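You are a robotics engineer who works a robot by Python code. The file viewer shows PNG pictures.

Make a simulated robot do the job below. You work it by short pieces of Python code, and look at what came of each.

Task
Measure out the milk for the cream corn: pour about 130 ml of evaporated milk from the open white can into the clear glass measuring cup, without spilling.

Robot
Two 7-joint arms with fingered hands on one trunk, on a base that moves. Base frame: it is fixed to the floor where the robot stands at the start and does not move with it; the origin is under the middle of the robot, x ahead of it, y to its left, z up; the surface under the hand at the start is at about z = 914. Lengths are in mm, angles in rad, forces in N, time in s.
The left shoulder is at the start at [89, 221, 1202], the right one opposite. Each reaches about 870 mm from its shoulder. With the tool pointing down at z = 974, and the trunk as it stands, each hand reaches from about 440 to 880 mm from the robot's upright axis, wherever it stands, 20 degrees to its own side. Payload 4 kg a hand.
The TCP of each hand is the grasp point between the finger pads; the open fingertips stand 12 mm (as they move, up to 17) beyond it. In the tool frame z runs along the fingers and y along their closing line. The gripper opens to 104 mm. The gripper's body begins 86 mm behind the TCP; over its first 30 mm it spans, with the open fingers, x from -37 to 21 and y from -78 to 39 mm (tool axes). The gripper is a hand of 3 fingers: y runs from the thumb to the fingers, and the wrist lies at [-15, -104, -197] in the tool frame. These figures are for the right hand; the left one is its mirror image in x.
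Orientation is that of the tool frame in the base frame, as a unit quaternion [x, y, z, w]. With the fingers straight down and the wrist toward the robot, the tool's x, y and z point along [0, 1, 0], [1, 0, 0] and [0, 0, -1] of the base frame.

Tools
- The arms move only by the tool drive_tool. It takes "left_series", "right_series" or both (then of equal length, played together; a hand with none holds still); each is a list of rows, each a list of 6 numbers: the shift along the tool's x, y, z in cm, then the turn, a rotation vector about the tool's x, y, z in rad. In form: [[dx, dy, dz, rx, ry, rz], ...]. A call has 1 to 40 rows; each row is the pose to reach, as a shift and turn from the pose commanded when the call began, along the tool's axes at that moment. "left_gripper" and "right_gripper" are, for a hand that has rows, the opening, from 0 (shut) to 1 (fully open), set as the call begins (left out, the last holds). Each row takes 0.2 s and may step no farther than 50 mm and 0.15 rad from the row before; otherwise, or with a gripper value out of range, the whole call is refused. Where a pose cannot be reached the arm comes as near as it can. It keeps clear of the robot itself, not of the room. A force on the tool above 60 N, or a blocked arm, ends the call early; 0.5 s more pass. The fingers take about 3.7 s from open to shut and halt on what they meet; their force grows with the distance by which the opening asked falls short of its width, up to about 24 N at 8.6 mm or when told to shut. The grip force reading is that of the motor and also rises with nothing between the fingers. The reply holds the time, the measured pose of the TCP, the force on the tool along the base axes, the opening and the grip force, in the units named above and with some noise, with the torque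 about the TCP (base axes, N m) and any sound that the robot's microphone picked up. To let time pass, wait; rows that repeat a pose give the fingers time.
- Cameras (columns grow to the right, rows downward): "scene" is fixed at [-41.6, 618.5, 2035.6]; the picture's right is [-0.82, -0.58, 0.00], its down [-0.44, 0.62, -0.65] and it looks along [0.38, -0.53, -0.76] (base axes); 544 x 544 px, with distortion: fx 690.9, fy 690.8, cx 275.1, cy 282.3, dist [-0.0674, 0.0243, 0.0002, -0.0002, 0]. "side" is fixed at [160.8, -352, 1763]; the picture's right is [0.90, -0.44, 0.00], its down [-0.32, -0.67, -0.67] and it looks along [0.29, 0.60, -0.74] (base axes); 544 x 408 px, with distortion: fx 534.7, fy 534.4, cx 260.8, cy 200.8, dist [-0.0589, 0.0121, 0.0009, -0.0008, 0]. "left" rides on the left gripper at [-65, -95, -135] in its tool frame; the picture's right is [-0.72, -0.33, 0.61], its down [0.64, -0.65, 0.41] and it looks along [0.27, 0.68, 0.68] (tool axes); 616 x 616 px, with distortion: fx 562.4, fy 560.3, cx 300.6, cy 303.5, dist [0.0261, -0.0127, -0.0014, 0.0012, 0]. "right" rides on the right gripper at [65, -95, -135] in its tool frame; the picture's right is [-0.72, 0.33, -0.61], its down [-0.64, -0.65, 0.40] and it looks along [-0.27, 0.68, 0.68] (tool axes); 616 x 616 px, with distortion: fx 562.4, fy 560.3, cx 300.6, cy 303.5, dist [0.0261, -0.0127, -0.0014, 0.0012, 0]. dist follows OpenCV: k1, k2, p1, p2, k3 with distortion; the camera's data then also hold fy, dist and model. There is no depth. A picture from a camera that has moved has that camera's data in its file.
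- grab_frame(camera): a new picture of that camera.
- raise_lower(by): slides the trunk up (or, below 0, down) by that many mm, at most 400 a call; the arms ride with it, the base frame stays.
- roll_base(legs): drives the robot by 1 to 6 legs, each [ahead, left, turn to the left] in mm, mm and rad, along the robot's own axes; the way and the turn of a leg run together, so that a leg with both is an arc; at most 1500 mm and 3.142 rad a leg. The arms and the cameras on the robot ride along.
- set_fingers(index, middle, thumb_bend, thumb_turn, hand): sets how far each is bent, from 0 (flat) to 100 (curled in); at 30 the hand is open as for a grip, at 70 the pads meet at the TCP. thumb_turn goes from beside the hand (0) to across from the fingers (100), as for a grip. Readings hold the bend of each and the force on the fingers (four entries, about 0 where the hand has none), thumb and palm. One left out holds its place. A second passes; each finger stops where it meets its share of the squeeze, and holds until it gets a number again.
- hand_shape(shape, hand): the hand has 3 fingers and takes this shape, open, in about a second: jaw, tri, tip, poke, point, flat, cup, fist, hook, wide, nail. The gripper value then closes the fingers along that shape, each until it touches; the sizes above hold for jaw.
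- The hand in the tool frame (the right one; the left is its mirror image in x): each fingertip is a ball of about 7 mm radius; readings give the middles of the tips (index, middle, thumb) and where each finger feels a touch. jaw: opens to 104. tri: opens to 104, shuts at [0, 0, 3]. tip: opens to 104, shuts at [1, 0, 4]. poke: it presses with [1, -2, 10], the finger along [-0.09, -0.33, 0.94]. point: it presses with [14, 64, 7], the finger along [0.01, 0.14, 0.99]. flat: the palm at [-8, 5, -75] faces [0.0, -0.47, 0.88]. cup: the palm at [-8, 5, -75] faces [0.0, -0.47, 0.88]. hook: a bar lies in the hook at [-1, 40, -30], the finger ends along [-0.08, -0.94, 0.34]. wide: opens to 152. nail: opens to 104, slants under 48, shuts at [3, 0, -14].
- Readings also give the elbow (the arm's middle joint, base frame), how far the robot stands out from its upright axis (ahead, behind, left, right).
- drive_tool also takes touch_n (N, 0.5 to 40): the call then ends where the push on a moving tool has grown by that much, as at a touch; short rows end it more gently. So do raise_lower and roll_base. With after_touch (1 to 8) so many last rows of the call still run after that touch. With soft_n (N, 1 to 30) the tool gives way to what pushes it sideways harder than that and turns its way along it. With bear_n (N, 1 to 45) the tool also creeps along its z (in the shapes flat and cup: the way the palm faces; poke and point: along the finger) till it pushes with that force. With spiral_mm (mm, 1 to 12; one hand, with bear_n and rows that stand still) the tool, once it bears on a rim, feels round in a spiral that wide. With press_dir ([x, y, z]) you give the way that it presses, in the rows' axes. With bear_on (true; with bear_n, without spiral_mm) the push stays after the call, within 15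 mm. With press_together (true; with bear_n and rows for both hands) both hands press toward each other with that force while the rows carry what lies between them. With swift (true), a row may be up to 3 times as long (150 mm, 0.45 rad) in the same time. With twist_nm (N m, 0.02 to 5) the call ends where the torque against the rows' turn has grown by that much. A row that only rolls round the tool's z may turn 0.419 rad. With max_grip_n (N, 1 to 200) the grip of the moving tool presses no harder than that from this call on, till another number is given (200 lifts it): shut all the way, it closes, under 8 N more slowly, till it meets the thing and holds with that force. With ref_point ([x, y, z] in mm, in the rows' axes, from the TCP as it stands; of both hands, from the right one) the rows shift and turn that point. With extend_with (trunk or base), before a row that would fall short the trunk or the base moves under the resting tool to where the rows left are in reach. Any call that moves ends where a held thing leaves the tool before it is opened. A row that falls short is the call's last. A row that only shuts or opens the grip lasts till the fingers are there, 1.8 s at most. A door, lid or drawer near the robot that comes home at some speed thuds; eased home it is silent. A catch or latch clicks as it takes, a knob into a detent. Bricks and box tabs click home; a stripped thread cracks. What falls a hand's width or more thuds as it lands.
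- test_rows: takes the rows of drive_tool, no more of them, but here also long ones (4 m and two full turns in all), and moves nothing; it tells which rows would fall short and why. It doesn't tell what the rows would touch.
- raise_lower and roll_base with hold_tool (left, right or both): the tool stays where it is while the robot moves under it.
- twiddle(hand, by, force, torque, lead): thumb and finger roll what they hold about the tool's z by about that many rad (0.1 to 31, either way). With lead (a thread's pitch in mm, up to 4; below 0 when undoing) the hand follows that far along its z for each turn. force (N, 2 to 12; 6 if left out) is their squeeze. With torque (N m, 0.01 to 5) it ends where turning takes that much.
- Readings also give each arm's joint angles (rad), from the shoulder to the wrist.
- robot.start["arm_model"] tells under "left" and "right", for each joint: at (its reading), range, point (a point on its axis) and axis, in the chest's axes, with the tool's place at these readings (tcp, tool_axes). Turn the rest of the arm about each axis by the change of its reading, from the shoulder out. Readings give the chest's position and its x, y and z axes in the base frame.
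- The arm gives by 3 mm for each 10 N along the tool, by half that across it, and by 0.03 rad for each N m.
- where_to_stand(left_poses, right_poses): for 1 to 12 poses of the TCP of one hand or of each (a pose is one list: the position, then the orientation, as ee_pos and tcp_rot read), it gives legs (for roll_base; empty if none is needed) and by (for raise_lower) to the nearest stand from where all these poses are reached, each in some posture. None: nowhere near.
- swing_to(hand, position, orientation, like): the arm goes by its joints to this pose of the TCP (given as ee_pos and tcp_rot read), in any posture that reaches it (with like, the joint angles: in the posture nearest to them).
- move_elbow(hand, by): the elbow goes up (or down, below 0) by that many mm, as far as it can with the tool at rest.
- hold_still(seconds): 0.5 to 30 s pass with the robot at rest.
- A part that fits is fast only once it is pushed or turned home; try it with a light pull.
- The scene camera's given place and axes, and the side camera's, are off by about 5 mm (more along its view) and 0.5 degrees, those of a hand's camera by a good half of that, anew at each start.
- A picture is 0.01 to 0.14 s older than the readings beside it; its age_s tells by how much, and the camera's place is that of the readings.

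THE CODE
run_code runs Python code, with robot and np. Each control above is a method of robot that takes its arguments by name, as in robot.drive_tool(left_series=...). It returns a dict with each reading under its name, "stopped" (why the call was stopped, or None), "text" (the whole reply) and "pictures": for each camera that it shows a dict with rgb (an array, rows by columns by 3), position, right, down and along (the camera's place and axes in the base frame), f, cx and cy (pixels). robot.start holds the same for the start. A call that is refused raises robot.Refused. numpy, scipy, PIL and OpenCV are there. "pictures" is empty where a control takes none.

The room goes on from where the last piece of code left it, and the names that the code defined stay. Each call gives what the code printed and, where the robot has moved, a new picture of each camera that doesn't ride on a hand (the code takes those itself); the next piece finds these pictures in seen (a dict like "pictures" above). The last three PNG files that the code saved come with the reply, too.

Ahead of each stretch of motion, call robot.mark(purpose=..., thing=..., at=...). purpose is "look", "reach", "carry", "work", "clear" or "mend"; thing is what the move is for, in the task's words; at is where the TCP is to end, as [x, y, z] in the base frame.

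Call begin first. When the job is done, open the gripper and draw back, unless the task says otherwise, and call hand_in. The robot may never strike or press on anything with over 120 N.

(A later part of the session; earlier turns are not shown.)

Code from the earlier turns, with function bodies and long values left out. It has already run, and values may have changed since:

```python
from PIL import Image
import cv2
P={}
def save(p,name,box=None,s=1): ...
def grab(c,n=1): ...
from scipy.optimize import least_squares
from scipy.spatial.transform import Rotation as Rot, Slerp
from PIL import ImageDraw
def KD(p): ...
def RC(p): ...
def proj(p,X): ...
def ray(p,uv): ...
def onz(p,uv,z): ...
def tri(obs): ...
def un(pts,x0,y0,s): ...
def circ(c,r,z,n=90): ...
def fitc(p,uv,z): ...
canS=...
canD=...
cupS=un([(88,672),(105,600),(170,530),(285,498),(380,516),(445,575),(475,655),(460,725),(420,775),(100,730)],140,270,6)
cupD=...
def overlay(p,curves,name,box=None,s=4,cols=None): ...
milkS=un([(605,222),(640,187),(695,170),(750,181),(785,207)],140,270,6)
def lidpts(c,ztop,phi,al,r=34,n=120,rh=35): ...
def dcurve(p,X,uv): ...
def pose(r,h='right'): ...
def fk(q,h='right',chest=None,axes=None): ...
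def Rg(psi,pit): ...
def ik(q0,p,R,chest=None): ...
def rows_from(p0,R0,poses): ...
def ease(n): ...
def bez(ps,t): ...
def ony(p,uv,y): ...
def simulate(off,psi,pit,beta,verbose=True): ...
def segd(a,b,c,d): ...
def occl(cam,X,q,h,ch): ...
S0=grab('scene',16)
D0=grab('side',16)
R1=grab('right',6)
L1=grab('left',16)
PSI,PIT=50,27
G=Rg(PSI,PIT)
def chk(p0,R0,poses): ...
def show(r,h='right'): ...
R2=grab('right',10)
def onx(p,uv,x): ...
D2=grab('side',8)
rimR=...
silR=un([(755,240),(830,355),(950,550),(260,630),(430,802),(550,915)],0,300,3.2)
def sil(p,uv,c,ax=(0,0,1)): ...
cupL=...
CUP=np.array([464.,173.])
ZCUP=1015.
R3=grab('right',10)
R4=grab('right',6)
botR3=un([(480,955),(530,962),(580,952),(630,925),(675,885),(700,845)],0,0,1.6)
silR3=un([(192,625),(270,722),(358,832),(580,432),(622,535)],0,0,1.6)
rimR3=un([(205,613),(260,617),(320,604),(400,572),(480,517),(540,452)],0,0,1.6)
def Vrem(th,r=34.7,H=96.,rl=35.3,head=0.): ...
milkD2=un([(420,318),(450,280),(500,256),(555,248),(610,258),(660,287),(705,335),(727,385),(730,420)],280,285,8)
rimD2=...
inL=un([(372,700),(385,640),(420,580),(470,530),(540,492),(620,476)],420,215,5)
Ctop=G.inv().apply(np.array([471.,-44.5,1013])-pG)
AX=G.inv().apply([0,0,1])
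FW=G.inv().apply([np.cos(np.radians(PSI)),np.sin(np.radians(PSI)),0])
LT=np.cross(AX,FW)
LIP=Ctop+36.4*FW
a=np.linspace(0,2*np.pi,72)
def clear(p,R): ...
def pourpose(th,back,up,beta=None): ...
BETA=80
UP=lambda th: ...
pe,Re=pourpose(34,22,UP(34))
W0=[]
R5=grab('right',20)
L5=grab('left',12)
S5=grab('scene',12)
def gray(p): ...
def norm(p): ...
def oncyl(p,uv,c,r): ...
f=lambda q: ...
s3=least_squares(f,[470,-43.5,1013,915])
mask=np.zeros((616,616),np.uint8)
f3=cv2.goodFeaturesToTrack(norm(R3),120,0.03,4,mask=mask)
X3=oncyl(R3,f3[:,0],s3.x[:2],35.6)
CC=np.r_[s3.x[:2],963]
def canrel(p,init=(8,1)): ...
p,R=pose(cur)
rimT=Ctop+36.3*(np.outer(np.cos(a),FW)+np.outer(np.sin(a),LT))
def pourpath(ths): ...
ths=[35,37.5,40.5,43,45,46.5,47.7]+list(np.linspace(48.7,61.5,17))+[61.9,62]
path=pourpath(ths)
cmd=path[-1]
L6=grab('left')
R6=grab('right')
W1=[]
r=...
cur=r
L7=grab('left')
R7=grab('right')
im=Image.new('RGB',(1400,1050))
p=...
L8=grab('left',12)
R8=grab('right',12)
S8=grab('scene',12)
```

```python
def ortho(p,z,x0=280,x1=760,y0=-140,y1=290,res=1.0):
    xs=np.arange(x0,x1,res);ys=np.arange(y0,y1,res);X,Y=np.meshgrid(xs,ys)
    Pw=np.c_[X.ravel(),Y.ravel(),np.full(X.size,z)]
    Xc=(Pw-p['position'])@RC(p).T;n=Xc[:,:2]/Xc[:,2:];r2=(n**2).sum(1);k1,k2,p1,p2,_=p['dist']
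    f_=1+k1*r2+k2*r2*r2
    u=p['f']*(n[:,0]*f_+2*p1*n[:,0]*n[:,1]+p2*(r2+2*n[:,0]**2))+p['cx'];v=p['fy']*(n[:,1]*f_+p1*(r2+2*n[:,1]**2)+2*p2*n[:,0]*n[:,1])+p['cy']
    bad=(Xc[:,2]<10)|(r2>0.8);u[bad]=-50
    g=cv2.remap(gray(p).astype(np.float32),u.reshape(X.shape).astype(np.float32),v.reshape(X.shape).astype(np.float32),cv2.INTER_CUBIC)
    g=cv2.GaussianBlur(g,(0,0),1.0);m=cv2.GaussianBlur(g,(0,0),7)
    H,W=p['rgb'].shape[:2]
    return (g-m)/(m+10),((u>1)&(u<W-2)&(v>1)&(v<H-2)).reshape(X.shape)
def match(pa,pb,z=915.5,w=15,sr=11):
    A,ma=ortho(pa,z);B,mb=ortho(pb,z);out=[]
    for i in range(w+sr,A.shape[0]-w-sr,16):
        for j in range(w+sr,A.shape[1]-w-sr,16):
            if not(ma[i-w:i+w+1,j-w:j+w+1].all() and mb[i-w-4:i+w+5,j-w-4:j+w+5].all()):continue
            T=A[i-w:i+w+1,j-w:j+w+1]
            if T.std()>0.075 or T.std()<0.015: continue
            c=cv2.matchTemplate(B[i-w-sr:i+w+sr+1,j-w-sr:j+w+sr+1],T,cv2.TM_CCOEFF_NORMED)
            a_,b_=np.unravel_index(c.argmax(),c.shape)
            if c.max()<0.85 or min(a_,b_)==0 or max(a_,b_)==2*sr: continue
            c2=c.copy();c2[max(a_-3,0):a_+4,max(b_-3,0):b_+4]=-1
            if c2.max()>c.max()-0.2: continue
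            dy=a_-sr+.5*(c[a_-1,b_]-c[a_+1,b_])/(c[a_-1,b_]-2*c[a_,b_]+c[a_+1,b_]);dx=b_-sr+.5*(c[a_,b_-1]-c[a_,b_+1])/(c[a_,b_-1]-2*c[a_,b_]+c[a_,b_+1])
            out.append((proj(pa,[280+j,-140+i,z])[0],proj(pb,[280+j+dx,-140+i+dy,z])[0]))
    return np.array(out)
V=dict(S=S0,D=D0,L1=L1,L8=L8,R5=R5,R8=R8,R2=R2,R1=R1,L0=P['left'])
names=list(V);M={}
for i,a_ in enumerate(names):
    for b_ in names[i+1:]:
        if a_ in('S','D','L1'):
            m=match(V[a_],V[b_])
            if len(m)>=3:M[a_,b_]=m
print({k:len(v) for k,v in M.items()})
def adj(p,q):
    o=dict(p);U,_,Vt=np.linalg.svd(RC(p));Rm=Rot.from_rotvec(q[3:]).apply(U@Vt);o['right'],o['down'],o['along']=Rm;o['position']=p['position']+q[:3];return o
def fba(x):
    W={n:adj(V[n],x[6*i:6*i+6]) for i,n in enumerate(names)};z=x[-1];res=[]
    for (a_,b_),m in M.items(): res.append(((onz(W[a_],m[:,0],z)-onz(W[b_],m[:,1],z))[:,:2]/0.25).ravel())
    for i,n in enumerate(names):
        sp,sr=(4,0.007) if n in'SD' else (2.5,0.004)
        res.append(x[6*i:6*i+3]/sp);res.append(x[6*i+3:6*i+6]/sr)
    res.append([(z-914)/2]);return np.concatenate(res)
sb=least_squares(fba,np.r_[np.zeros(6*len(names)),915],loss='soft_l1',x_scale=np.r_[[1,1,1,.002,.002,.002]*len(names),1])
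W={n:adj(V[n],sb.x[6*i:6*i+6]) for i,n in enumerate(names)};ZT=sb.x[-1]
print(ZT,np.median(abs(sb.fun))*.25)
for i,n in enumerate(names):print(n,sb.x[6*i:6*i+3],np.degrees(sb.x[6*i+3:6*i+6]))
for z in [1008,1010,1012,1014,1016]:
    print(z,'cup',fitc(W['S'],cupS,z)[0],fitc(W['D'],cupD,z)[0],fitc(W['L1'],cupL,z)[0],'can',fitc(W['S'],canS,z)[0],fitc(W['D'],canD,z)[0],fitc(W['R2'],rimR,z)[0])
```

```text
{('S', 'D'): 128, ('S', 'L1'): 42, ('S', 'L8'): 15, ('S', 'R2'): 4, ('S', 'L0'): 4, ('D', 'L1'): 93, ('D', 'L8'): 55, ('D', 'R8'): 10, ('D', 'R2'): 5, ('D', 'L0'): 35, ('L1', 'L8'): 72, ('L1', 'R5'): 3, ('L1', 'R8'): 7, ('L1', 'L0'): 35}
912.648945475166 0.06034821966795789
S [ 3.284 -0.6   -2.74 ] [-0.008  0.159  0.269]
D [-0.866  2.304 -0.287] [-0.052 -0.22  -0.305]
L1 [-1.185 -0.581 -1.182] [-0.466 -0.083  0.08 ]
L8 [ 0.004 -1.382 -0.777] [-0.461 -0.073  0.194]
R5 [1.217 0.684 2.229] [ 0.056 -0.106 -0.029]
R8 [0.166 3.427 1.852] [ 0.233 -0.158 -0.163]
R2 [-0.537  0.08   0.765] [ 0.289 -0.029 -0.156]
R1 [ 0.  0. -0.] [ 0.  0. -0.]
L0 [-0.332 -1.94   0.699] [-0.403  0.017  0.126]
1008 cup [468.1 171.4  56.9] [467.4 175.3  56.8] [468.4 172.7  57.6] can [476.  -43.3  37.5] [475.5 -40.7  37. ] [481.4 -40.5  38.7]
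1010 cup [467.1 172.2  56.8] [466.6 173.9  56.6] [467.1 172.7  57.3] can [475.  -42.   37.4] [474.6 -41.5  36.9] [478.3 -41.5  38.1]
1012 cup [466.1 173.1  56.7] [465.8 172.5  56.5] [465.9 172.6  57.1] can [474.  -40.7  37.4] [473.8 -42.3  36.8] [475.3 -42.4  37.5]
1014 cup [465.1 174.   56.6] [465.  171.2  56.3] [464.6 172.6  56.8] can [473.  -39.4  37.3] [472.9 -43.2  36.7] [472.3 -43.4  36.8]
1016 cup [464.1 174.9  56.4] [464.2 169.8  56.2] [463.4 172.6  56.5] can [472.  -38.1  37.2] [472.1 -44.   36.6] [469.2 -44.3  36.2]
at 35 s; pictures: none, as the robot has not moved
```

```python
from scipy.ndimage import map_coordinates
CB=np.array([466.0,172.7]);ZR=1011.7
Q_={n:sb.x[6*i:6*i+6] for i,n in enumerate(names)}
def edges(p,z,r,azs,span=4.):
    g=cv2.GaussianBlur(p['rgb'].astype(np.float32)[...,1:].mean(2),(0,0),0.5);out=[]
    for az in np.radians(azs):
        e=np.array([np.cos(az),np.sin(az)]);rr=np.linspace(r-span,r+span,81)
        prof=0
        for da in(-.02,0,.02):
            e2=np.array([np.cos(az+da),np.sin(az+da)])
            uv=proj(p,np.c_[CB+np.outer(rr,e2),np.full(81,z)]);prof=prof+map_coordinates(g,[uv[:,1],uv[:,0]],order=3)/3
        k=np.argmin(np.gradient(prof));out.append(proj(p,[*(CB+rr[k]*e),z])[0])
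    return np.array(out)
mL=un([(345,690),(350,620),(375,570),(400,545),(520,448),(600,434),(680,441),(740,462),(765,485)],420,215,5)
mS=un([(250,640),(280,580),(340,520),(410,487),(480,477),(560,493),(620,530),(648,562)],140,330,9)
mR=un([(486,230),(488,290),(477,370),(450,450),(410,530),(350,605),(290,660),(245,693)],0,340,5.5)
WS8=adj(S8,Q_['S'])
def azr(p,uv,z):
    X=onz(p,uv,z)[:,:2]-CB;return np.degrees(np.arctan2(X[:,1],X[:,0])).round(),np.linalg.norm(X,axis=1)
for z in [926,930,934]:
    print(z);[print('  ',*azr(p,uv,z)) for p,uv in[(W['L8'],mL),(WS8,mS),(W['R8'],mR)]]
def fitlevel(obs):
    s=least_squares(lambda q:np.concatenate([azr(p,uv,q[0])[1]-q[1] for p,uv in obs]),[930,43],loss='soft_l1',f_scale=.3);return s.x,np.std(s.fun).round(2)
print('milk',fitlevel([(W['L8'],mL)]),fitlevel([(WS8,mS)]),fitlevel([(W['R8'],mR)]),fitlevel([(W['L8'],mL),(WS8,mS),(W['R8'],mR)]))
inR5=un([(45,520),(75,430),(130,345),(200,285),(300,232),(400,208),(500,205),(600,235),(680,305),(725,390),(740,440)],0,380,4)
print('floor',fitlevel([(W['L1'],inL)]),fitlevel([(W['R5'],inR5)]),fitlevel([(W['L1'],inL),(W['R5'],inR5)]))
rimin5=un([(0,457),(150,460),(300,440),(450,398),(600,333),(750,240),(900,110)],40,470,6)
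rimin8=un([(0,700),(150,706),(300,688),(450,648),(600,578),(750,470)],0,340,5.5)
rimiL=un([(335,793),(450,783),(560,745),(650,685),(720,603),(765,490)],420,215,5)
print('inner rim',azr(W['R5'],rimin5,ZR),azr(W['R8'],rimin8,ZR),azr(W['L1'],rimiL,ZR),sep='\n')
botL8=un([(884,680),(872,750),(830,820),(770,872),(690,908),(600,918),(530,910)],420,215,5)
print('outer bottom',azr(W['L8'],botL8,ZT+2))
marks5=un([(400,587),(400,647),(400,698),(400,750)],40,470,6);botR5=un([(400,797)],40,470,6)
print(azr(W['R5'],botR5,ZT+2))
zz=np.arange(915,1012,8.)
for m in marks5: print([round(azr(W['R5'],m,z)[1][0],1) for z in zz])
print(zz)
save(L1,'a.png',(560,310,610,390),12)
```

```text
926
   [ 56.  38.  24.  16. -20. -38. -57. -71. -79.] [45.084 46.332 46.017 44.745 47.018 46.116 45.435 45.106 43.683]
   [  25.    6.  -17.  -37.  -54.  -75.  -95. -107.] [45.373 45.856 47.102 47.835 48.024 47.224 46.119 45.353]
   [ -58.  -65.  -74.  -84.  -93. -103. -112. -117.] [45.522 45.355 45.003 44.537 44.324 43.817 43.406 43.146]
930
   [ 58.  39.  25.  17. -21. -40. -59. -74. -82.] [43.584 44.342 43.775 42.412 44.74  44.181 44.003 44.16  43.039]
   [  28.    8.  -16.  -36.  -55.  -77.  -97. -110.] [44.283 44.072 44.73  45.24  45.482 45.054 44.543 44.247]
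   [ -60.  -67.  -76.  -86.  -95. -105. -113. -119.] [44.03  44.029 43.913 43.7   43.748 43.51  43.31  43.184]
934
   [ 61.  41.  26.  17. -22. -42. -61. -76. -85.] [42.153 42.39  41.549 40.086 42.475 42.287 42.643 43.303 42.492]
   [  31.   11.  -14.  -36.  -56.  -79. -100. -113.] [43.31  42.366 42.383 42.647 42.948 42.928 43.059 43.258]
   [ -61.  -68.  -78.  -88.  -97. -107. -115. -121.] [42.579 42.748 42.873 42.917 43.226 43.254 43.26  43.265]
milk (array([931.534,  43.31 ]), np.float64(0.68)) (array([932.569,  43.557]), np.float64(0.26)) (array([932.178,  43.31 ]), np.float64(0.07)) (array([932.42 ,  43.281]), np.float64(0.57))
floor (array([914.289,  43.607]), np.float64(0.1)) (array([921.585,  41.511]), np.float64(0.29)) (array([920.07,  41.75]), np.float64(0.79))
inner rim
(array([-172., -163., -155., -146., -137., -126., -114.]), array([52.265, 52.333, 52.301, 52.229, 52.197, 52.254, 52.64 ]))
(array([-164., -156., -148., -139., -129., -116.]), array([52.732, 52.706, 52.438, 52.137, 51.655, 51.207]))
(array([ 132.,  151.,  170., -173., -156., -135.]), array([53.746, 52.364, 52.114, 52.297, 52.479, 52.767]))
outer bottom (array([-130., -146., -164.,  179.,  161.,  141.,  125.]), array([45.353, 45.621, 45.448, 45.203, 44.951, 44.528, 44.987]))
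(array([-155.]), array([45.047]))
[np.float64(29.6), np.float64(32.2), np.float64(34.8), np.float64(37.5), np.float64(40.1), np.float64(42.8), np.float64(45.4), np.float64(48.0), np.float64(50.7), np.float64(53.3), np.float64(56.0), np.float64(58.6), np.float64(61.2)]
[np.float64(34.1), np.float64(36.6), np.float64(39.2), np.float64(41.7), np.float64(44.2), np.float64(46.7), np.float64(49.2), np.float64(51.7), np.float64(54.2), np.float64(56.8), np.float64(59.3), np.float64(61.8), np.float64(64.3)]
[np.float64(37.9), np.float64(40.4), np.float64(42.8), np.float64(45.2), np.float64(47.6), np.float64(50.0), np.float64(52.4), np.float64(54.8), np.float64(57.2), np.float64(59.6), np.float64(62.1), np.float64(64.5), np.float64(66.9)]
[np.float64(41.8), np.float64(44.1), np.float64(46.4), np.float64(48.7), np.float64(51.0), np.float64(53.3), np.float64(55.6), np.float64(57.9), np.float64(60.2), np.float64(62.5), np.float64(64.8), np.float64(67.2), np.float64(69.5)]
[ 915.  923.  931.  939.  947.  955.  963.  971.  979.  987.  995. 1003. 1011.]
at 35 s; pictures: a.png
```

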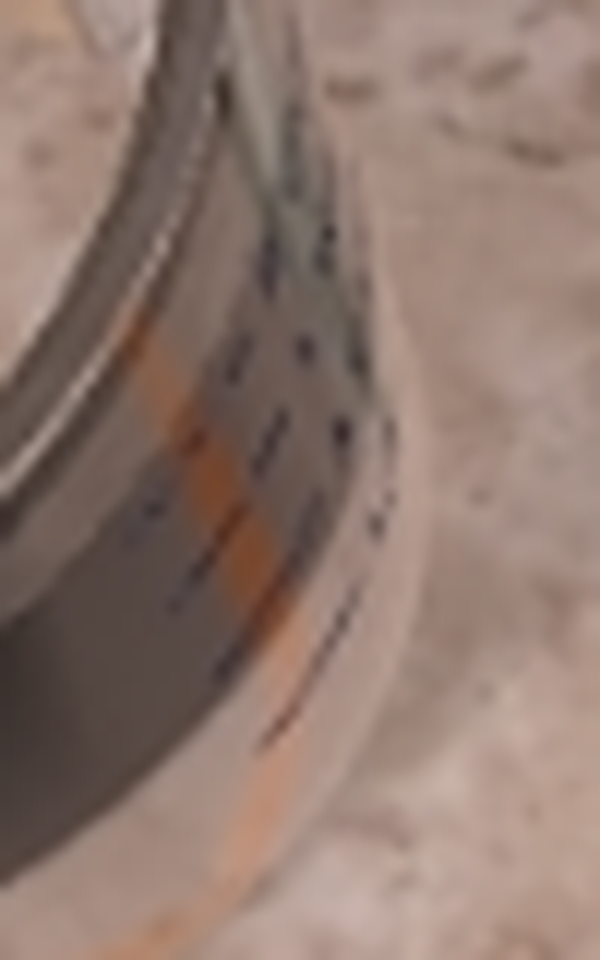

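```python
ri=lambda z:43.3+(z-932.4)*0.1135
def unwrap(p,t,az0=-200,az1=-90,z0=908,z1=1015,s=8):
    az=np.radians(np.linspace(az0,az1,int((az1-az0)*.85*s)));z=np.linspace(z1,z0,int((z1-z0)*s)+1);A,Z=np.meshgrid(az,z);rr=ri(Z)+t
    uv=proj(p,np.c_[(CB[0]+rr*np.cos(A)).ravel(),(CB[1]+rr*np.sin(A)).ravel(),Z.ravel()]).astype(np.float32)
    im=cv2.remap(p['rgb'],uv[:,0].reshape(A.shape),uv[:,1].reshape(A.shape),cv2.INTER_CUBIC)
    im=Image.fromarray(im);d=ImageDraw.Draw(im)
    for zz in range(910,1011,10): d.line([0,(z1-zz)*s,40,(z1-zz)*s],fill='yellow');d.text((42,(z1-zz)*s-5),str(zz),fill='yellow')
    return im
unwrap(W['L1'],4.3).save('a.png');unwrap(W['R5'],4.3).save('b.png');unwrap(W['D'],4.3).save('c.png')
mk=un([(150,510),(207,560),(255,640),(310,665)],560,310,12)
for t in [3.8,4.3,4.8]:
    print(t,[least_squares(lambda z:azr(W['L1'],m,z[0])[1]-ri(z[0])-t,[950]).x.round(1)[0] for m in mk],[least_squares(lambda z:azr(W['R5'],m,z[0])[1]-ri(z[0])-t,[950]).x.round(1)[0] for m in marks5])
def vol(z,zf): return np.pi/3*(z-zf)*(ri(z)**2+ri(z)*ri(zf)+ri(zf)**2)/1000
for zf in [918,920,922]:
    zs=np.linspace(zf,1010,500);print(zf,np.interp([473,355,236.6,118.3,130],vol(zs,zf),zs),vol(932.4,zf))
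```

```text
3.8 [np.float64(984.9), np.float64(969.2), np.float64(950.4), np.float64(936.1)] [np.float64(986.9), np.float64(969.8), np.float64(953.3), np.float64(934.3)]
4.3 [np.float64(986.5), np.float64(970.9), np.float64(952.2), np.float64(938.0)] [np.float64(989.2), np.float64(972.3), np.float64(955.9), np.float64(937.2)]
4.8 [np.float64(988.1), np.float64(972.5), np.float64(953.9), np.float64(939.8)] [np.float64(991.5), np.float64(974.7), np.float64(958.6), np.float64(940.0)]
918 [989.778 974.086 957.075 938.522 940.437] 81.65676940715626
920 [991.18  975.594 958.711 940.318 942.215] 70.68948521865647
922 [992.589 977.107 960.352 942.116 943.996] 59.60269961832162
at 35 s; pictures: a.png, b.png, c.png
```

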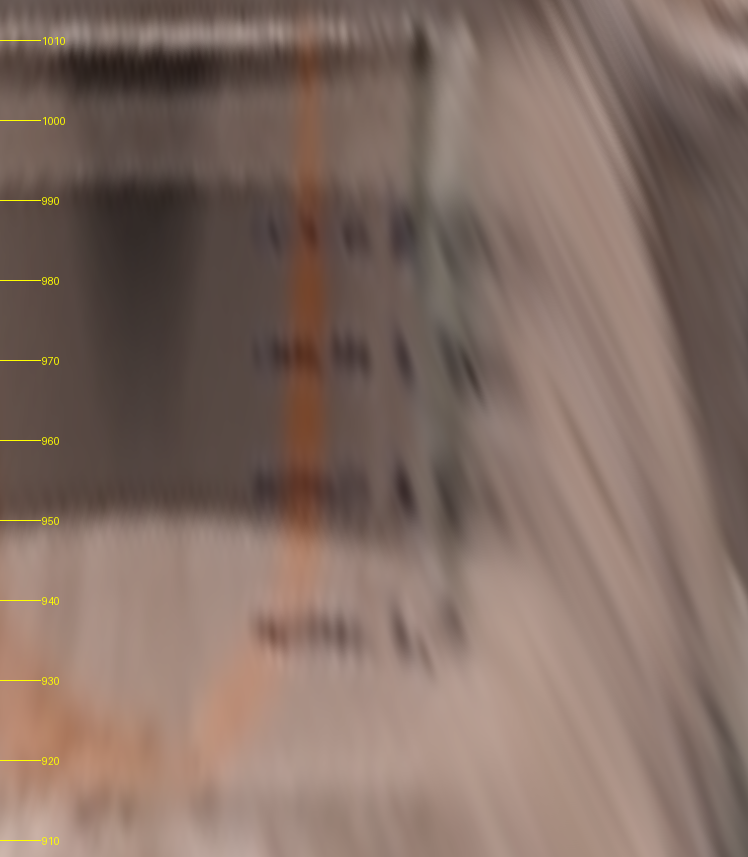

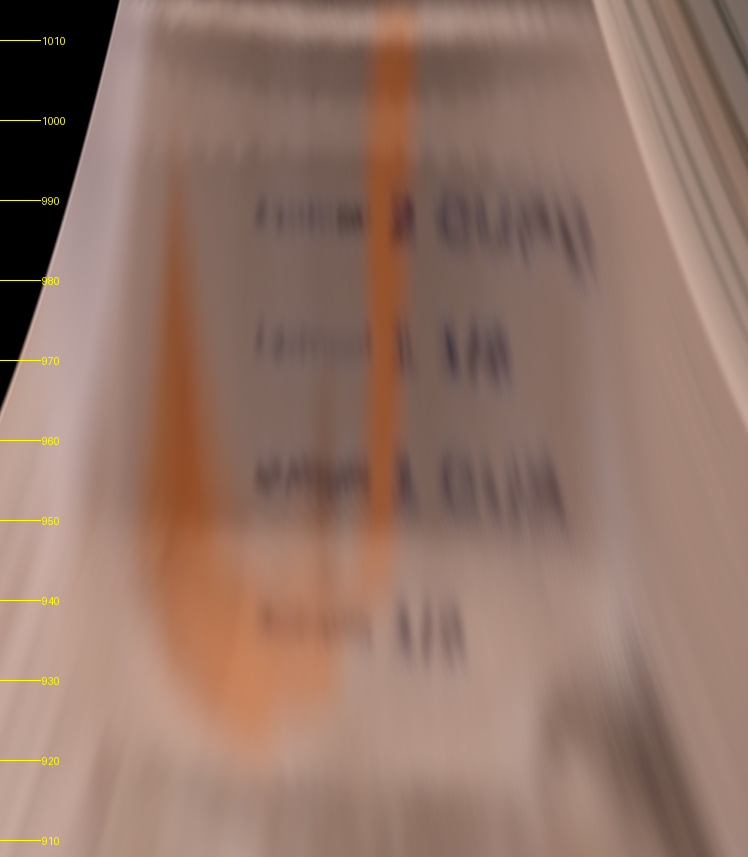

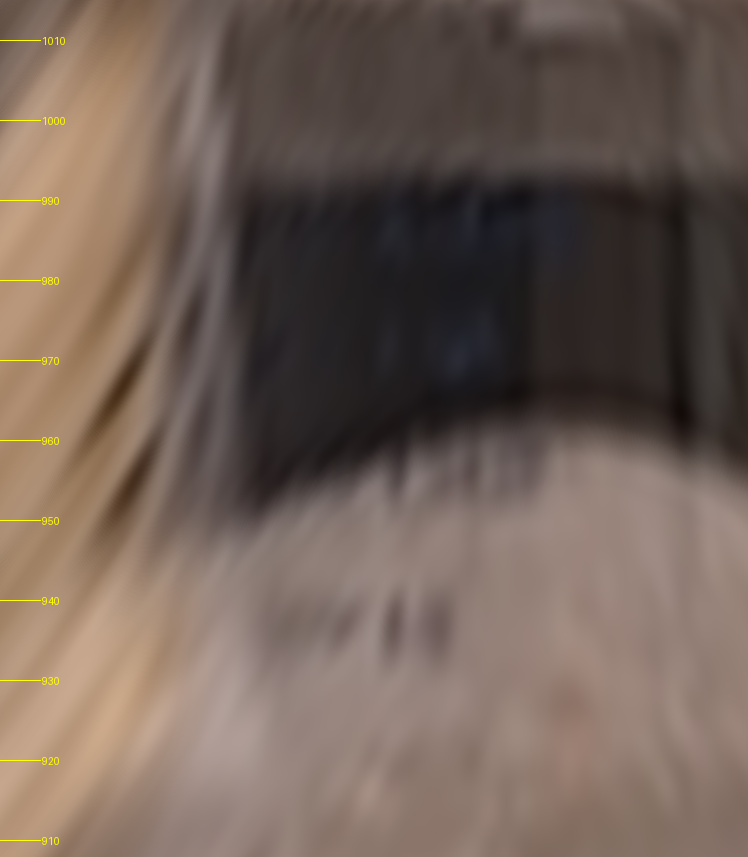

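```python
WD2=adj(D2,Q_['D']);WL5=adj(L5,Q_['L8'])
c,_=fitc(WD2,rimD2,1011);print('rim',c)
for z in [972,974,976,978]: print(z,np.linalg.norm(onz(WD2,milkD2,z)[:,:2]-c[:2],axis=1),np.linalg.norm(onz(W['S'],milkS,z)[:,:2]-[474.5,-41.6],axis=1))
print('body r',sil(W['R2'],silR,[474.5,-41.8,1000]))
save(L5,'a.png',(476,140,596,280),7.5)
save(S8,'b.png',(175,325,235,375),16)
save(L8,'c.png',(486,180,576,300),8.5)
print(cur['right_tcp_rot'],np.degrees(np.arccos(pose(cur)[1].apply(AX)[2])))
```

```text
rim [474.6 -41.7  36.9]
972 [33.524 35.312 36.144 37.183 37.607 36.923 36.302 35.7   34.993] [34.996 36.368 37.474 36.371 35.023]
974 [33.099 34.56  35.123 36.011 36.4   35.797 35.407 35.103 34.631] [34.213 34.971 35.829 34.923 34.056]
976 [32.709 33.831 34.112 34.841 35.194 34.676 34.529 34.534 34.303] [33.489 33.595 34.184 33.491 33.14 ]
978 [32.355 33.127 33.114 33.673 33.987 33.56  33.67  33.995 34.01 ] [32.828 32.243 32.538 32.08  32.278]
body r [36.671 36.956 36.658 35.627 36.128 35.803]
[0.765, 0.644, 0.008, -0.006] 61.855930267465475
at 35 s; pictures: a.png, b.png, c.png
```

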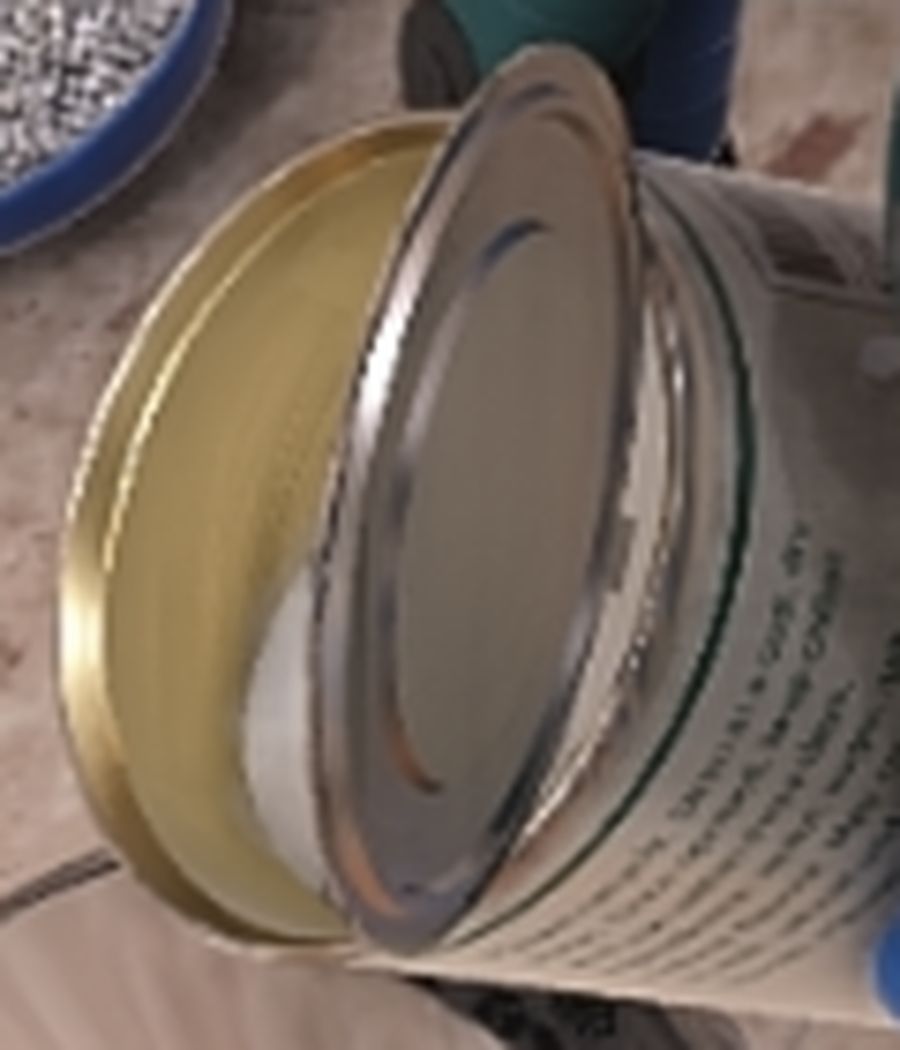

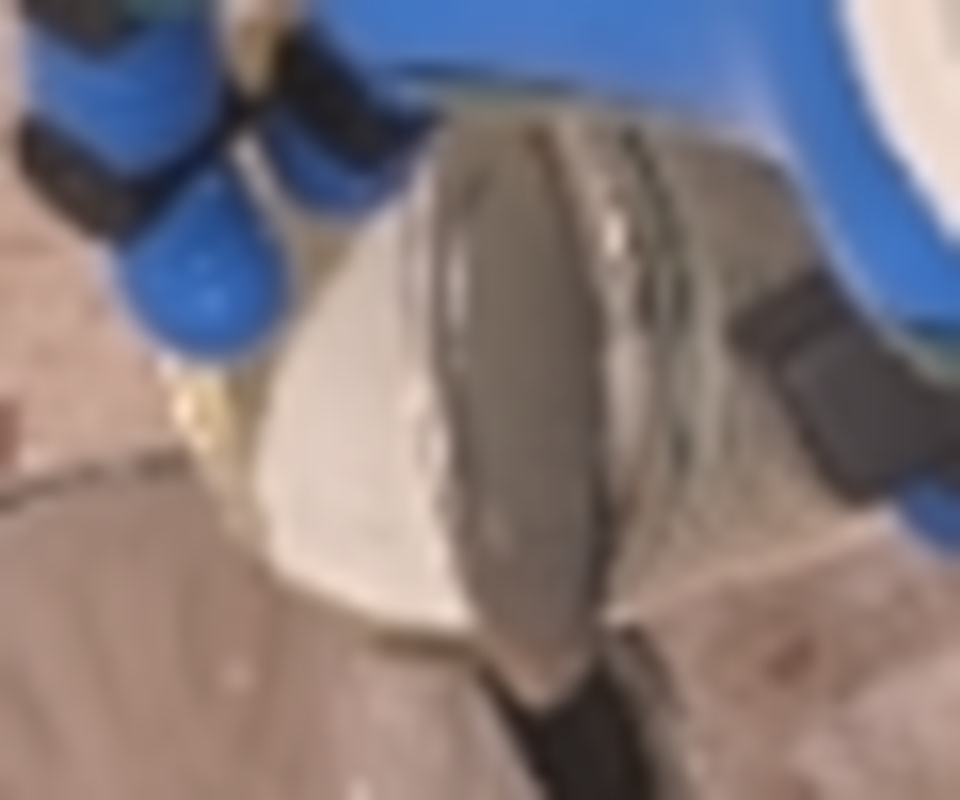

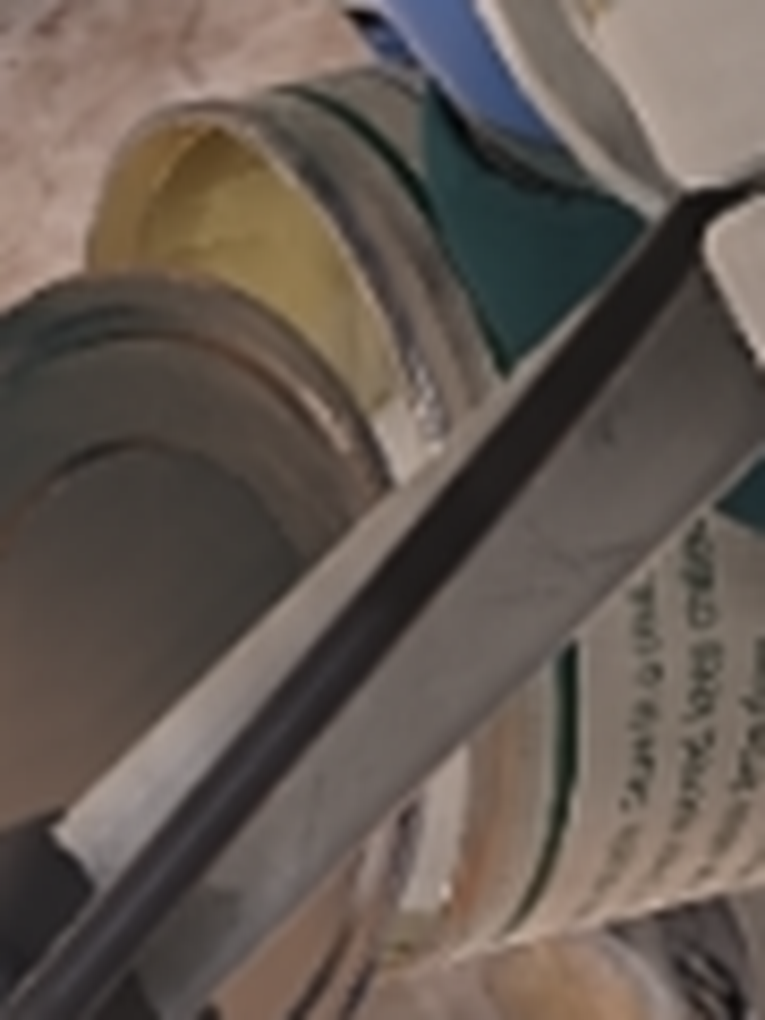

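```python
def frame(Rt,rel):
    ax=AX+np.radians(rel['fwd'])*FW+np.radians(rel['left'])*LT;ax=Rt.apply(ax/np.linalg.norm(ax))
    lt=np.cross([0,0,1],ax);lt/=np.linalg.norm(lt);fw=np.cross(lt,ax);return ax,fw,lt
def ring(c,fw,lt,r): 
    a=np.linspace(0,2*np.pi,181);return c+r*(np.outer(np.cos(a),fw)+np.outer(np.sin(a),lt))
def incyl(p,uv,c,ax,r):
    d=ray(p,uv);o=p['position']-c;dp=d-np.outer(d@ax,ax);op=o-(o@ax)*ax
    A=(dp**2).sum(1);B=dp@op;C=op@op-r*r;t=(-B+np.sqrt(B*B-A*C))/A;return p['position']+d*t[:,None]
def Vcan(dz,th,r,H):   # dz: surface height relative to rim centre
    x=np.linspace(-r,r,2001);w=2*np.sqrt(np.maximum(r*r-x*x,0))
    return (w*np.clip(H+dz/np.cos(th)+x*np.tan(th),0,H)).sum()*(x[1]-x[0])/1000
rim5=un([(450,113),(370,122),(280,172),(190,262),(110,385),(66,520),(58,680),(85,810),(140,890),(220,944),(300,957)],476,140,7.5)
sil5=un([(720,168),(850,203),(600,998),(850,1020)],476,140,7.5)
m5=un([(305,565),(275,610),(250,670),(243,740),(255,810),(285,865),(320,900)],476,140,7.5)
ax5,fw5,lt5=frame(Rg(BETA,PIT+34),canrel(R5))
s=least_squares(lambda q:np.r_[dcurve(WL5,ring(q[:3],fw5,lt5,q[3]),rim5),sil(WL5,sil5,q[:3],ax5)-q[3]+.6,(q[2]-(pe+Re.apply(Ctop))[2]+1.5)/1.5],[*(pe+Re.apply(Ctop)),36.8]);c5=s.x[:3];print(s.x,pe+Re.apply(Ctop),np.abs(s.fun).max())
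p8,R8t=pose(cur);ax8,fw8,lt8=frame(R8t,canrel(R8));c8=p8+R8t.apply(Re.inv().apply(c5-np.array([450.7,97.1,1062.9])))
c8b=p8+R8t.apply(Ctop)+(c5-np.array([450.7,97.1,1062.9])-Re.apply(Ctop));print(c8,c8b)
rim8L=un([(88,255),(100,180),(135,122),(190,100),(395,972)],486,180,8.5);sil8L=un([(560,935),(740,893),(330,78)],486,180,8.5)
rim8S=un([(160,380),(195,465),(245,555),(320,622),(420,658),(470,655)],175,325,16);sil8S=un([(700,588),(850,533)],175,325,16)
s=least_squares(lambda q:np.r_[dcurve(W['L8'],ring(q,fw8,lt8,36.8),rim8L),sil(W['L8'],sil8L,q,ax8)-36.2,dcurve(WS8,ring(q,fw8,lt8,36.8),rim8S),(sil(WS8,sil8S,q,ax8)-36.2)*.5,(q-c8b)/3],c8b);c8=s.x;print(c8,np.abs(s.fun).max())
m8S=un([(385,215),(320,285),(275,375),(255,470),(272,560)],175,325,16);m8L=un([(380,410)],486,180,8.5)
th5,th8=np.arccos(ax5[2]),np.arccos(ax8[2]);print(np.degrees([th5,th8]))
for rr in [34.3,35,35.7]:
    z5=incyl(WL5,m5,c5,ax5,rr)[:,2]-c5[2];z8=np.r_[incyl(WS8,m8S,c8,ax8,rr)[:,2],incyl(W['L8'],m8L,c8,ax8,rr)[:,2]]-c8[2]
    print(rr,z5/np.cos(th5),z8,'V',Vcan(np.median(z5),th5,rr,95).round(),Vcan(np.median(z8),th8,rr,95).round())
print('lip',c8+36.4*fw8)
r=robot.hold_still(seconds=4);print(r['right_mean force'],r['left_mean force']);cur=r
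```

```text
[ 458.675  122.753 1105.856   36.95 ] [ 454.94   121.616 1107.355] 0.6586505692879058
[ 459.661  135.017 1077.431] [ 459.807  135.855 1077.757]
[ 460.433  136.428 1078.396] 1.009075471901852
[32.834 61.049]
34.3 [-40.49  -39.921 -39.602 -39.846 -39.717 -39.355 -38.858] [-29.936 -28.886 -29.382 -29.713 -29.278 -29.853] V 204.0 133.0
35 [-41.354 -40.8   -40.526 -40.875 -40.954 -40.952 -40.985] [-30.743 -29.658 -30.143 -30.512 -30.214 -30.482] V 208.0 134.0
35.7 [-42.218 -41.679 -41.448 -41.896 -42.169 -42.487 -42.95 ] [-31.547 -30.43  -30.903 -31.31  -31.14  -31.11 ] V 212.0 135.0
lip [ 463.731  153.737 1046.545]
[0.03, -0.1, -2.3] [-0.02, -0.07, 0.1]
at 39 s; pictures: scene, side
```

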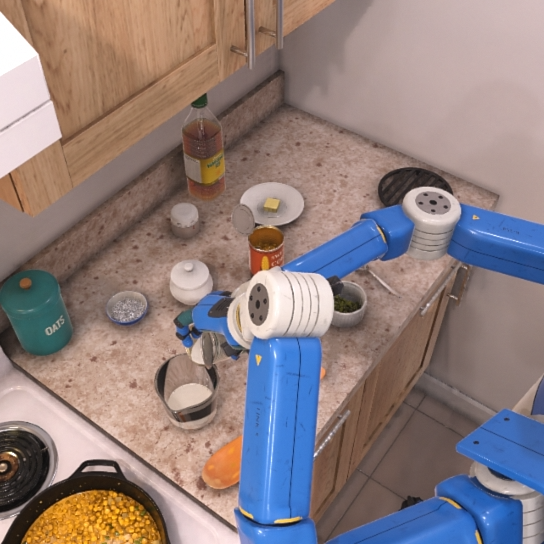

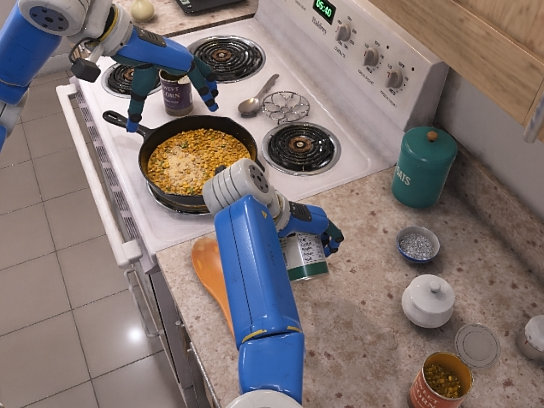

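```python
im=Image.new('RGB',(1400,1000))
for i,p in enumerate([R4,R5,R6,R8]): im.paste(Image.fromarray(p['rgb']).crop((270,260,370,340)).resize((700,560),Image.LANCZOS).crop((0,0,700,500)),(700*(i%2),500*(i//2)))
im.save('a.png')
c3=np.r_[s3.x[:3]]
for rr in [34.3,35]:
    print('R2',incyl(W['R2'],un([(635,308),(665,303),(360,545),(375,515)],0,300,3.2),np.array([474.5,-42.3,1012]),np.array([0,0,1.]),rr)[:,2]-1012)
    print('R3',incyl(R3,un([(310,598),(322,582),(480,492),(510,488)],0,0,1.6),c3,np.array([0,0,1.]),rr)[:,2]-c3[2])
D9=grab('side',8)
im=Image.new('RGB',(1400,900))
for i,p in enumerate([D2,D9]): im.paste(Image.fromarray(p['rgb']).crop((260,228,400,408)).resize((700,900),Image.LANCZOS),(700*i,0))
im.save('b.png')
save(S5,'c.png',(175,315,235,375),16)
```

```text
R2 [-37.029 -37.213 -36.775 -36.901]
R3 [-38.599 -38.362 -37.941 -37.669]
R2 [-37.638 -37.891 -37.45  -37.509]
R3 [-39.152 -38.875 -38.459 -38.259]
at 39 s; pictures: a.png, b.png, c.png
```

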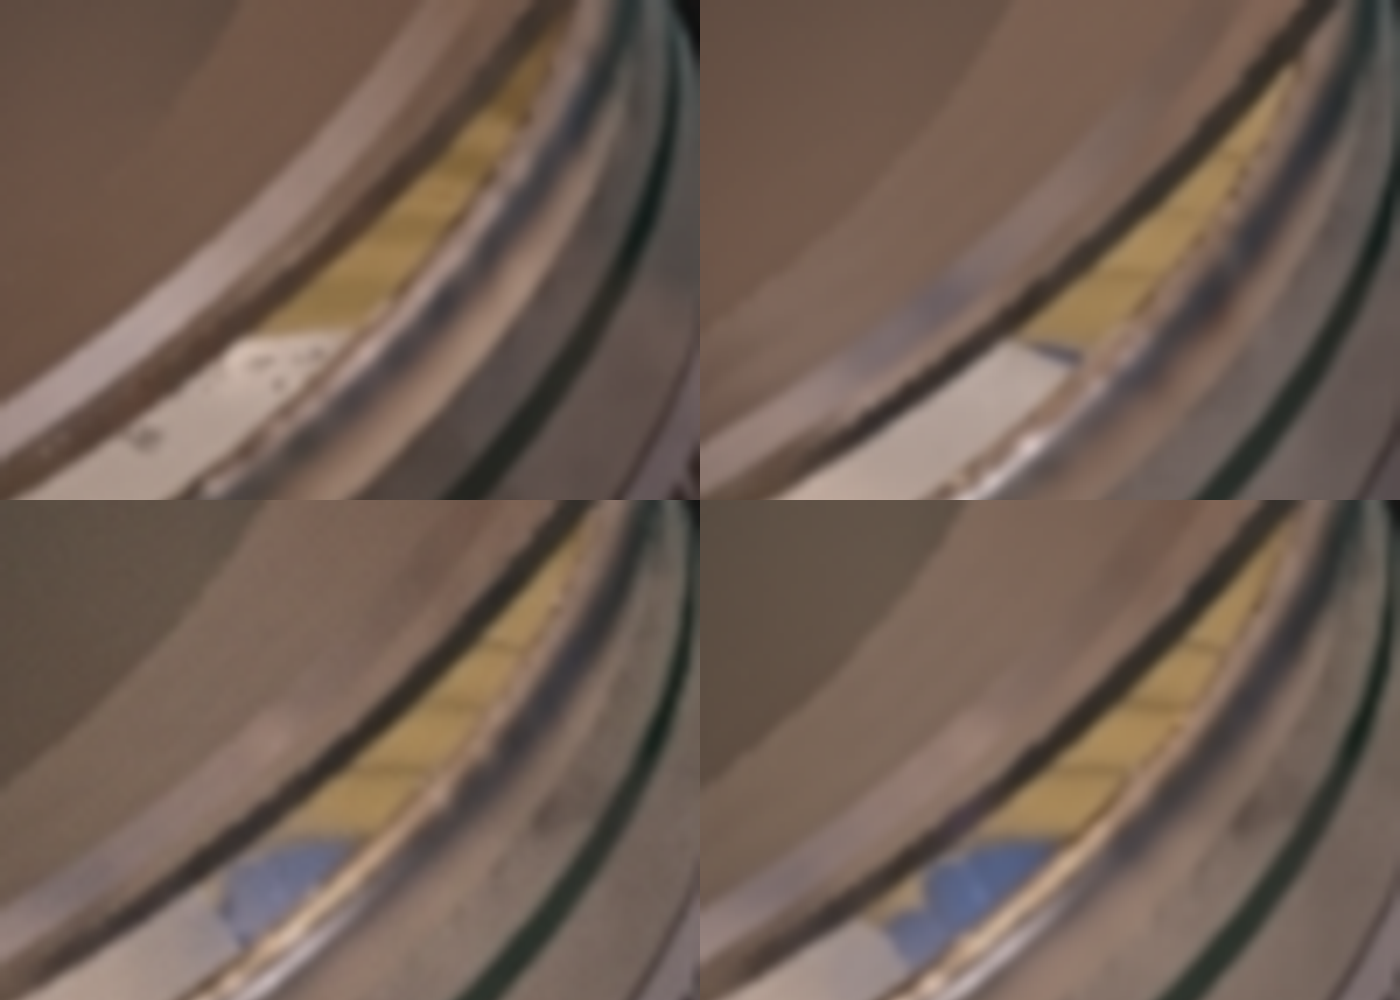

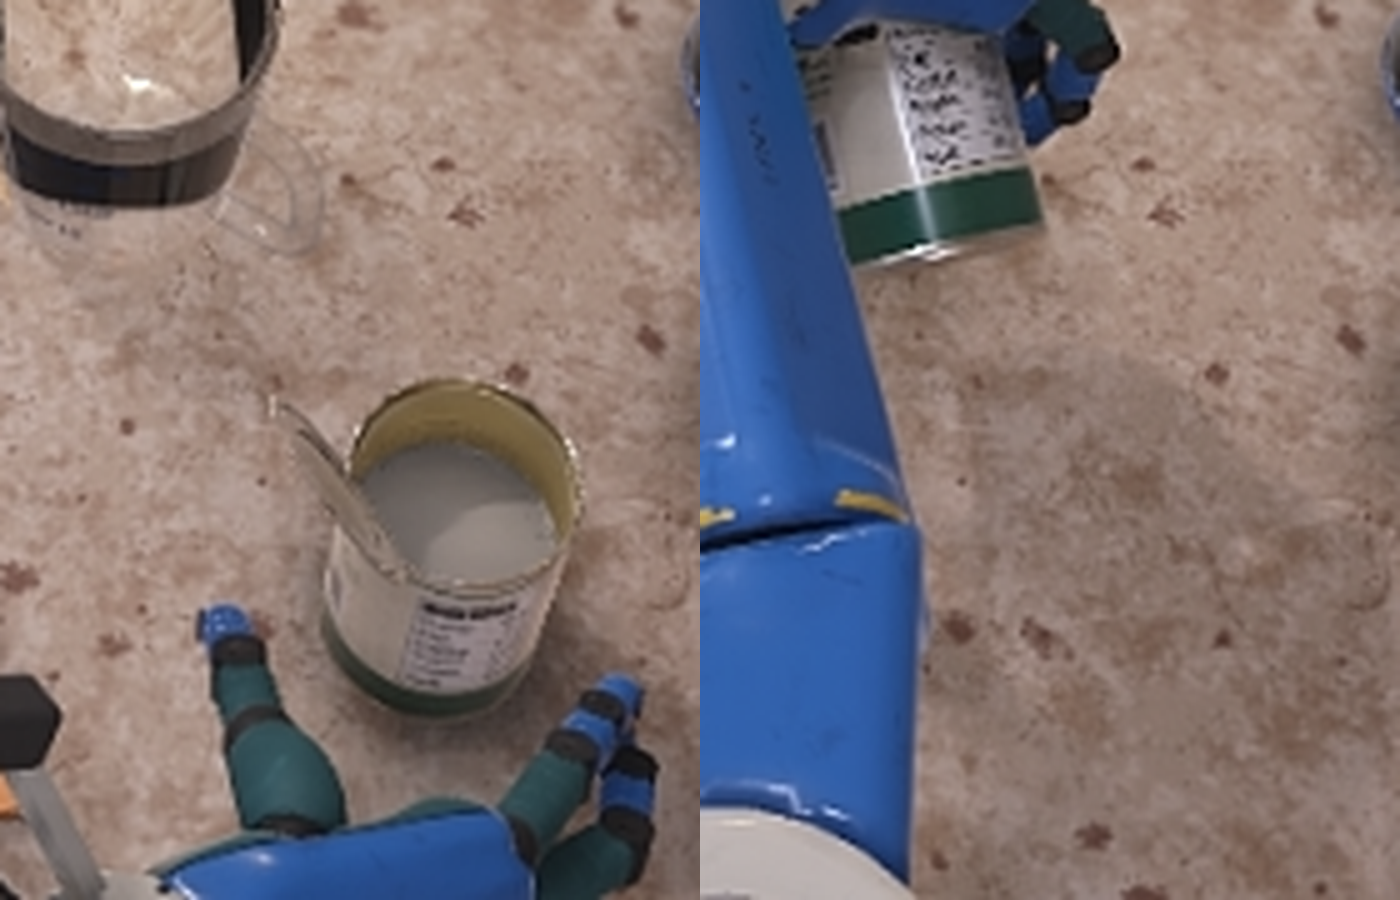

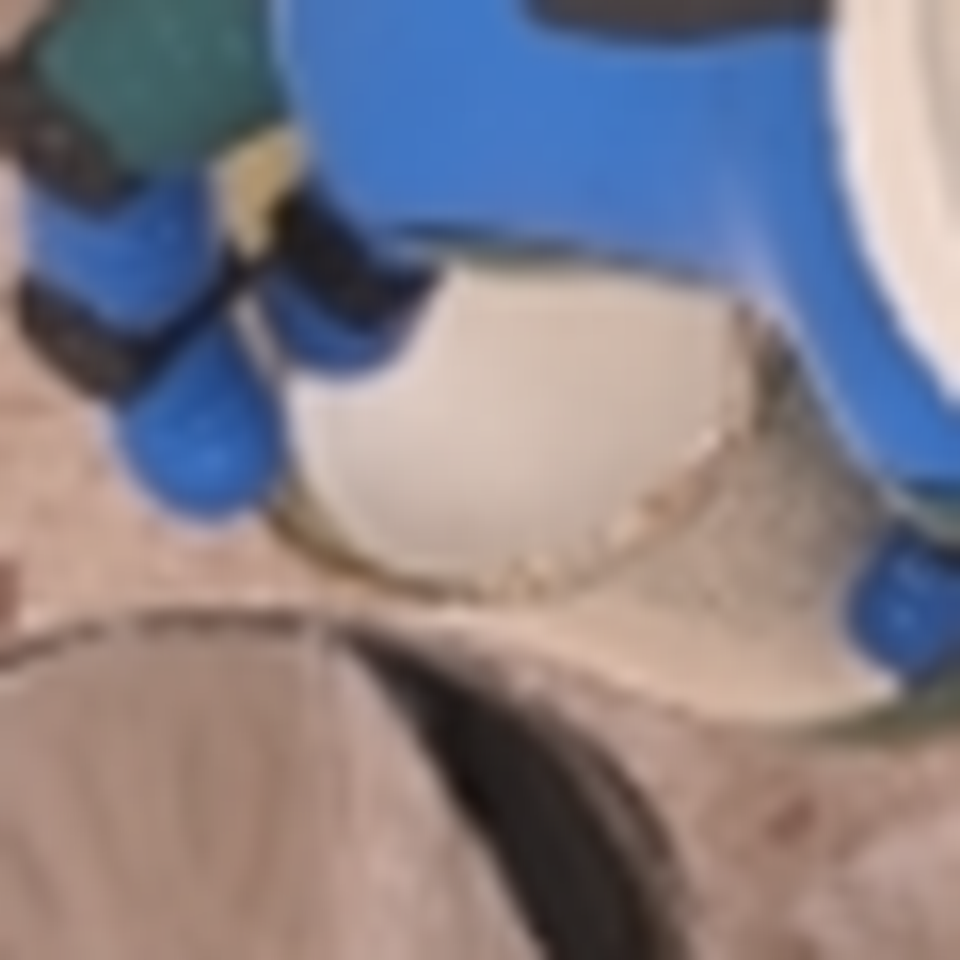

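```python
L8=grab('left',24);S8=grab('scene',24);WL8=adj(L8,Q_['L8']);WS8=adj(S8,Q_['S'])
im=Image.new('RGB',(1100,1000))
im.paste(unwrap(W['L1'],4.3,-260,-100,900,960),(0,0));im.paste(unwrap(WL8,4.3,-260,-100,900,960),(0,500));im.save('a.png')
im=Image.new('RGB',(1100,1000))
im.paste(unwrap(W['S'],4.3,-300,-140,900,960),(0,0));im.paste(unwrap(WS8,4.3,-300,-140,900,960),(0,500));im.save('b.png')
def canlevel(p,uv,Rt,rr=35):
    rel=canrel(p);ax=AX+np.radians(rel['fwd'])*FW+np.radians(rel['left'])*LT;ax=G.apply(ax/np.linalg.norm(ax))
    c=CC+G.apply(rel['shift'])+ax*(c3[2]-CC[2])
    X=incyl(R3,uv,c,ax,rr)-c;up=G.apply(Rt.inv().apply([0,0,1]));th=np.arccos(ax@up);dz=X@up
    return np.degrees(th).round(1),dz,Vcan(dz.mean(),th,rr,95).round(1)
for rr in [33.5,35]:
    print(rr,canlevel(R4,un([(255,333),(345,328)],270,260,7),G,rr),canlevel(R5,un([(312,341),(370,370)],270,260,7),Re,rr),canlevel(R6,un([(215,400),(238,445)],270,260,7),R8t,rr),canlevel(R8,un([(168,422),(203,472)],270,260,7),R8t,rr),sep='\n  ')
g=R5['rgb'][380:616,0:236].astype(float);g=np.clip((g-g.mean((0,1)))*3+128,0,255).astype(np.uint8)
Image.fromarray(g).resize((944,944),Image.LANCZOS).save('c.png')
```

```text
33.5
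  (np.float64(0.1), array([-37.454, -37.663]), np.float64(202.5))
  (np.float64(32.8), array([-32.081, -32.421]), np.float64(199.6))
  (np.float64(61.1), array([-25.539, -26.887]), np.float64(146.7))
  (np.float64(61.0), array([-28.261, -29.485]), np.float64(130.1))
35
  (np.float64(0.1), array([-38.588, -38.902]), np.float64(216.5))
  (np.float64(32.8), array([-33.617, -34.033]), np.float64(210.7))
  (np.float64(61.1), array([-26.903, -28.267]), np.float64(151.6))
  (np.float64(61.0), array([-29.609, -30.853]), np.float64(134.3))
at 39 s; pictures: a.png, b.png, c.png
```

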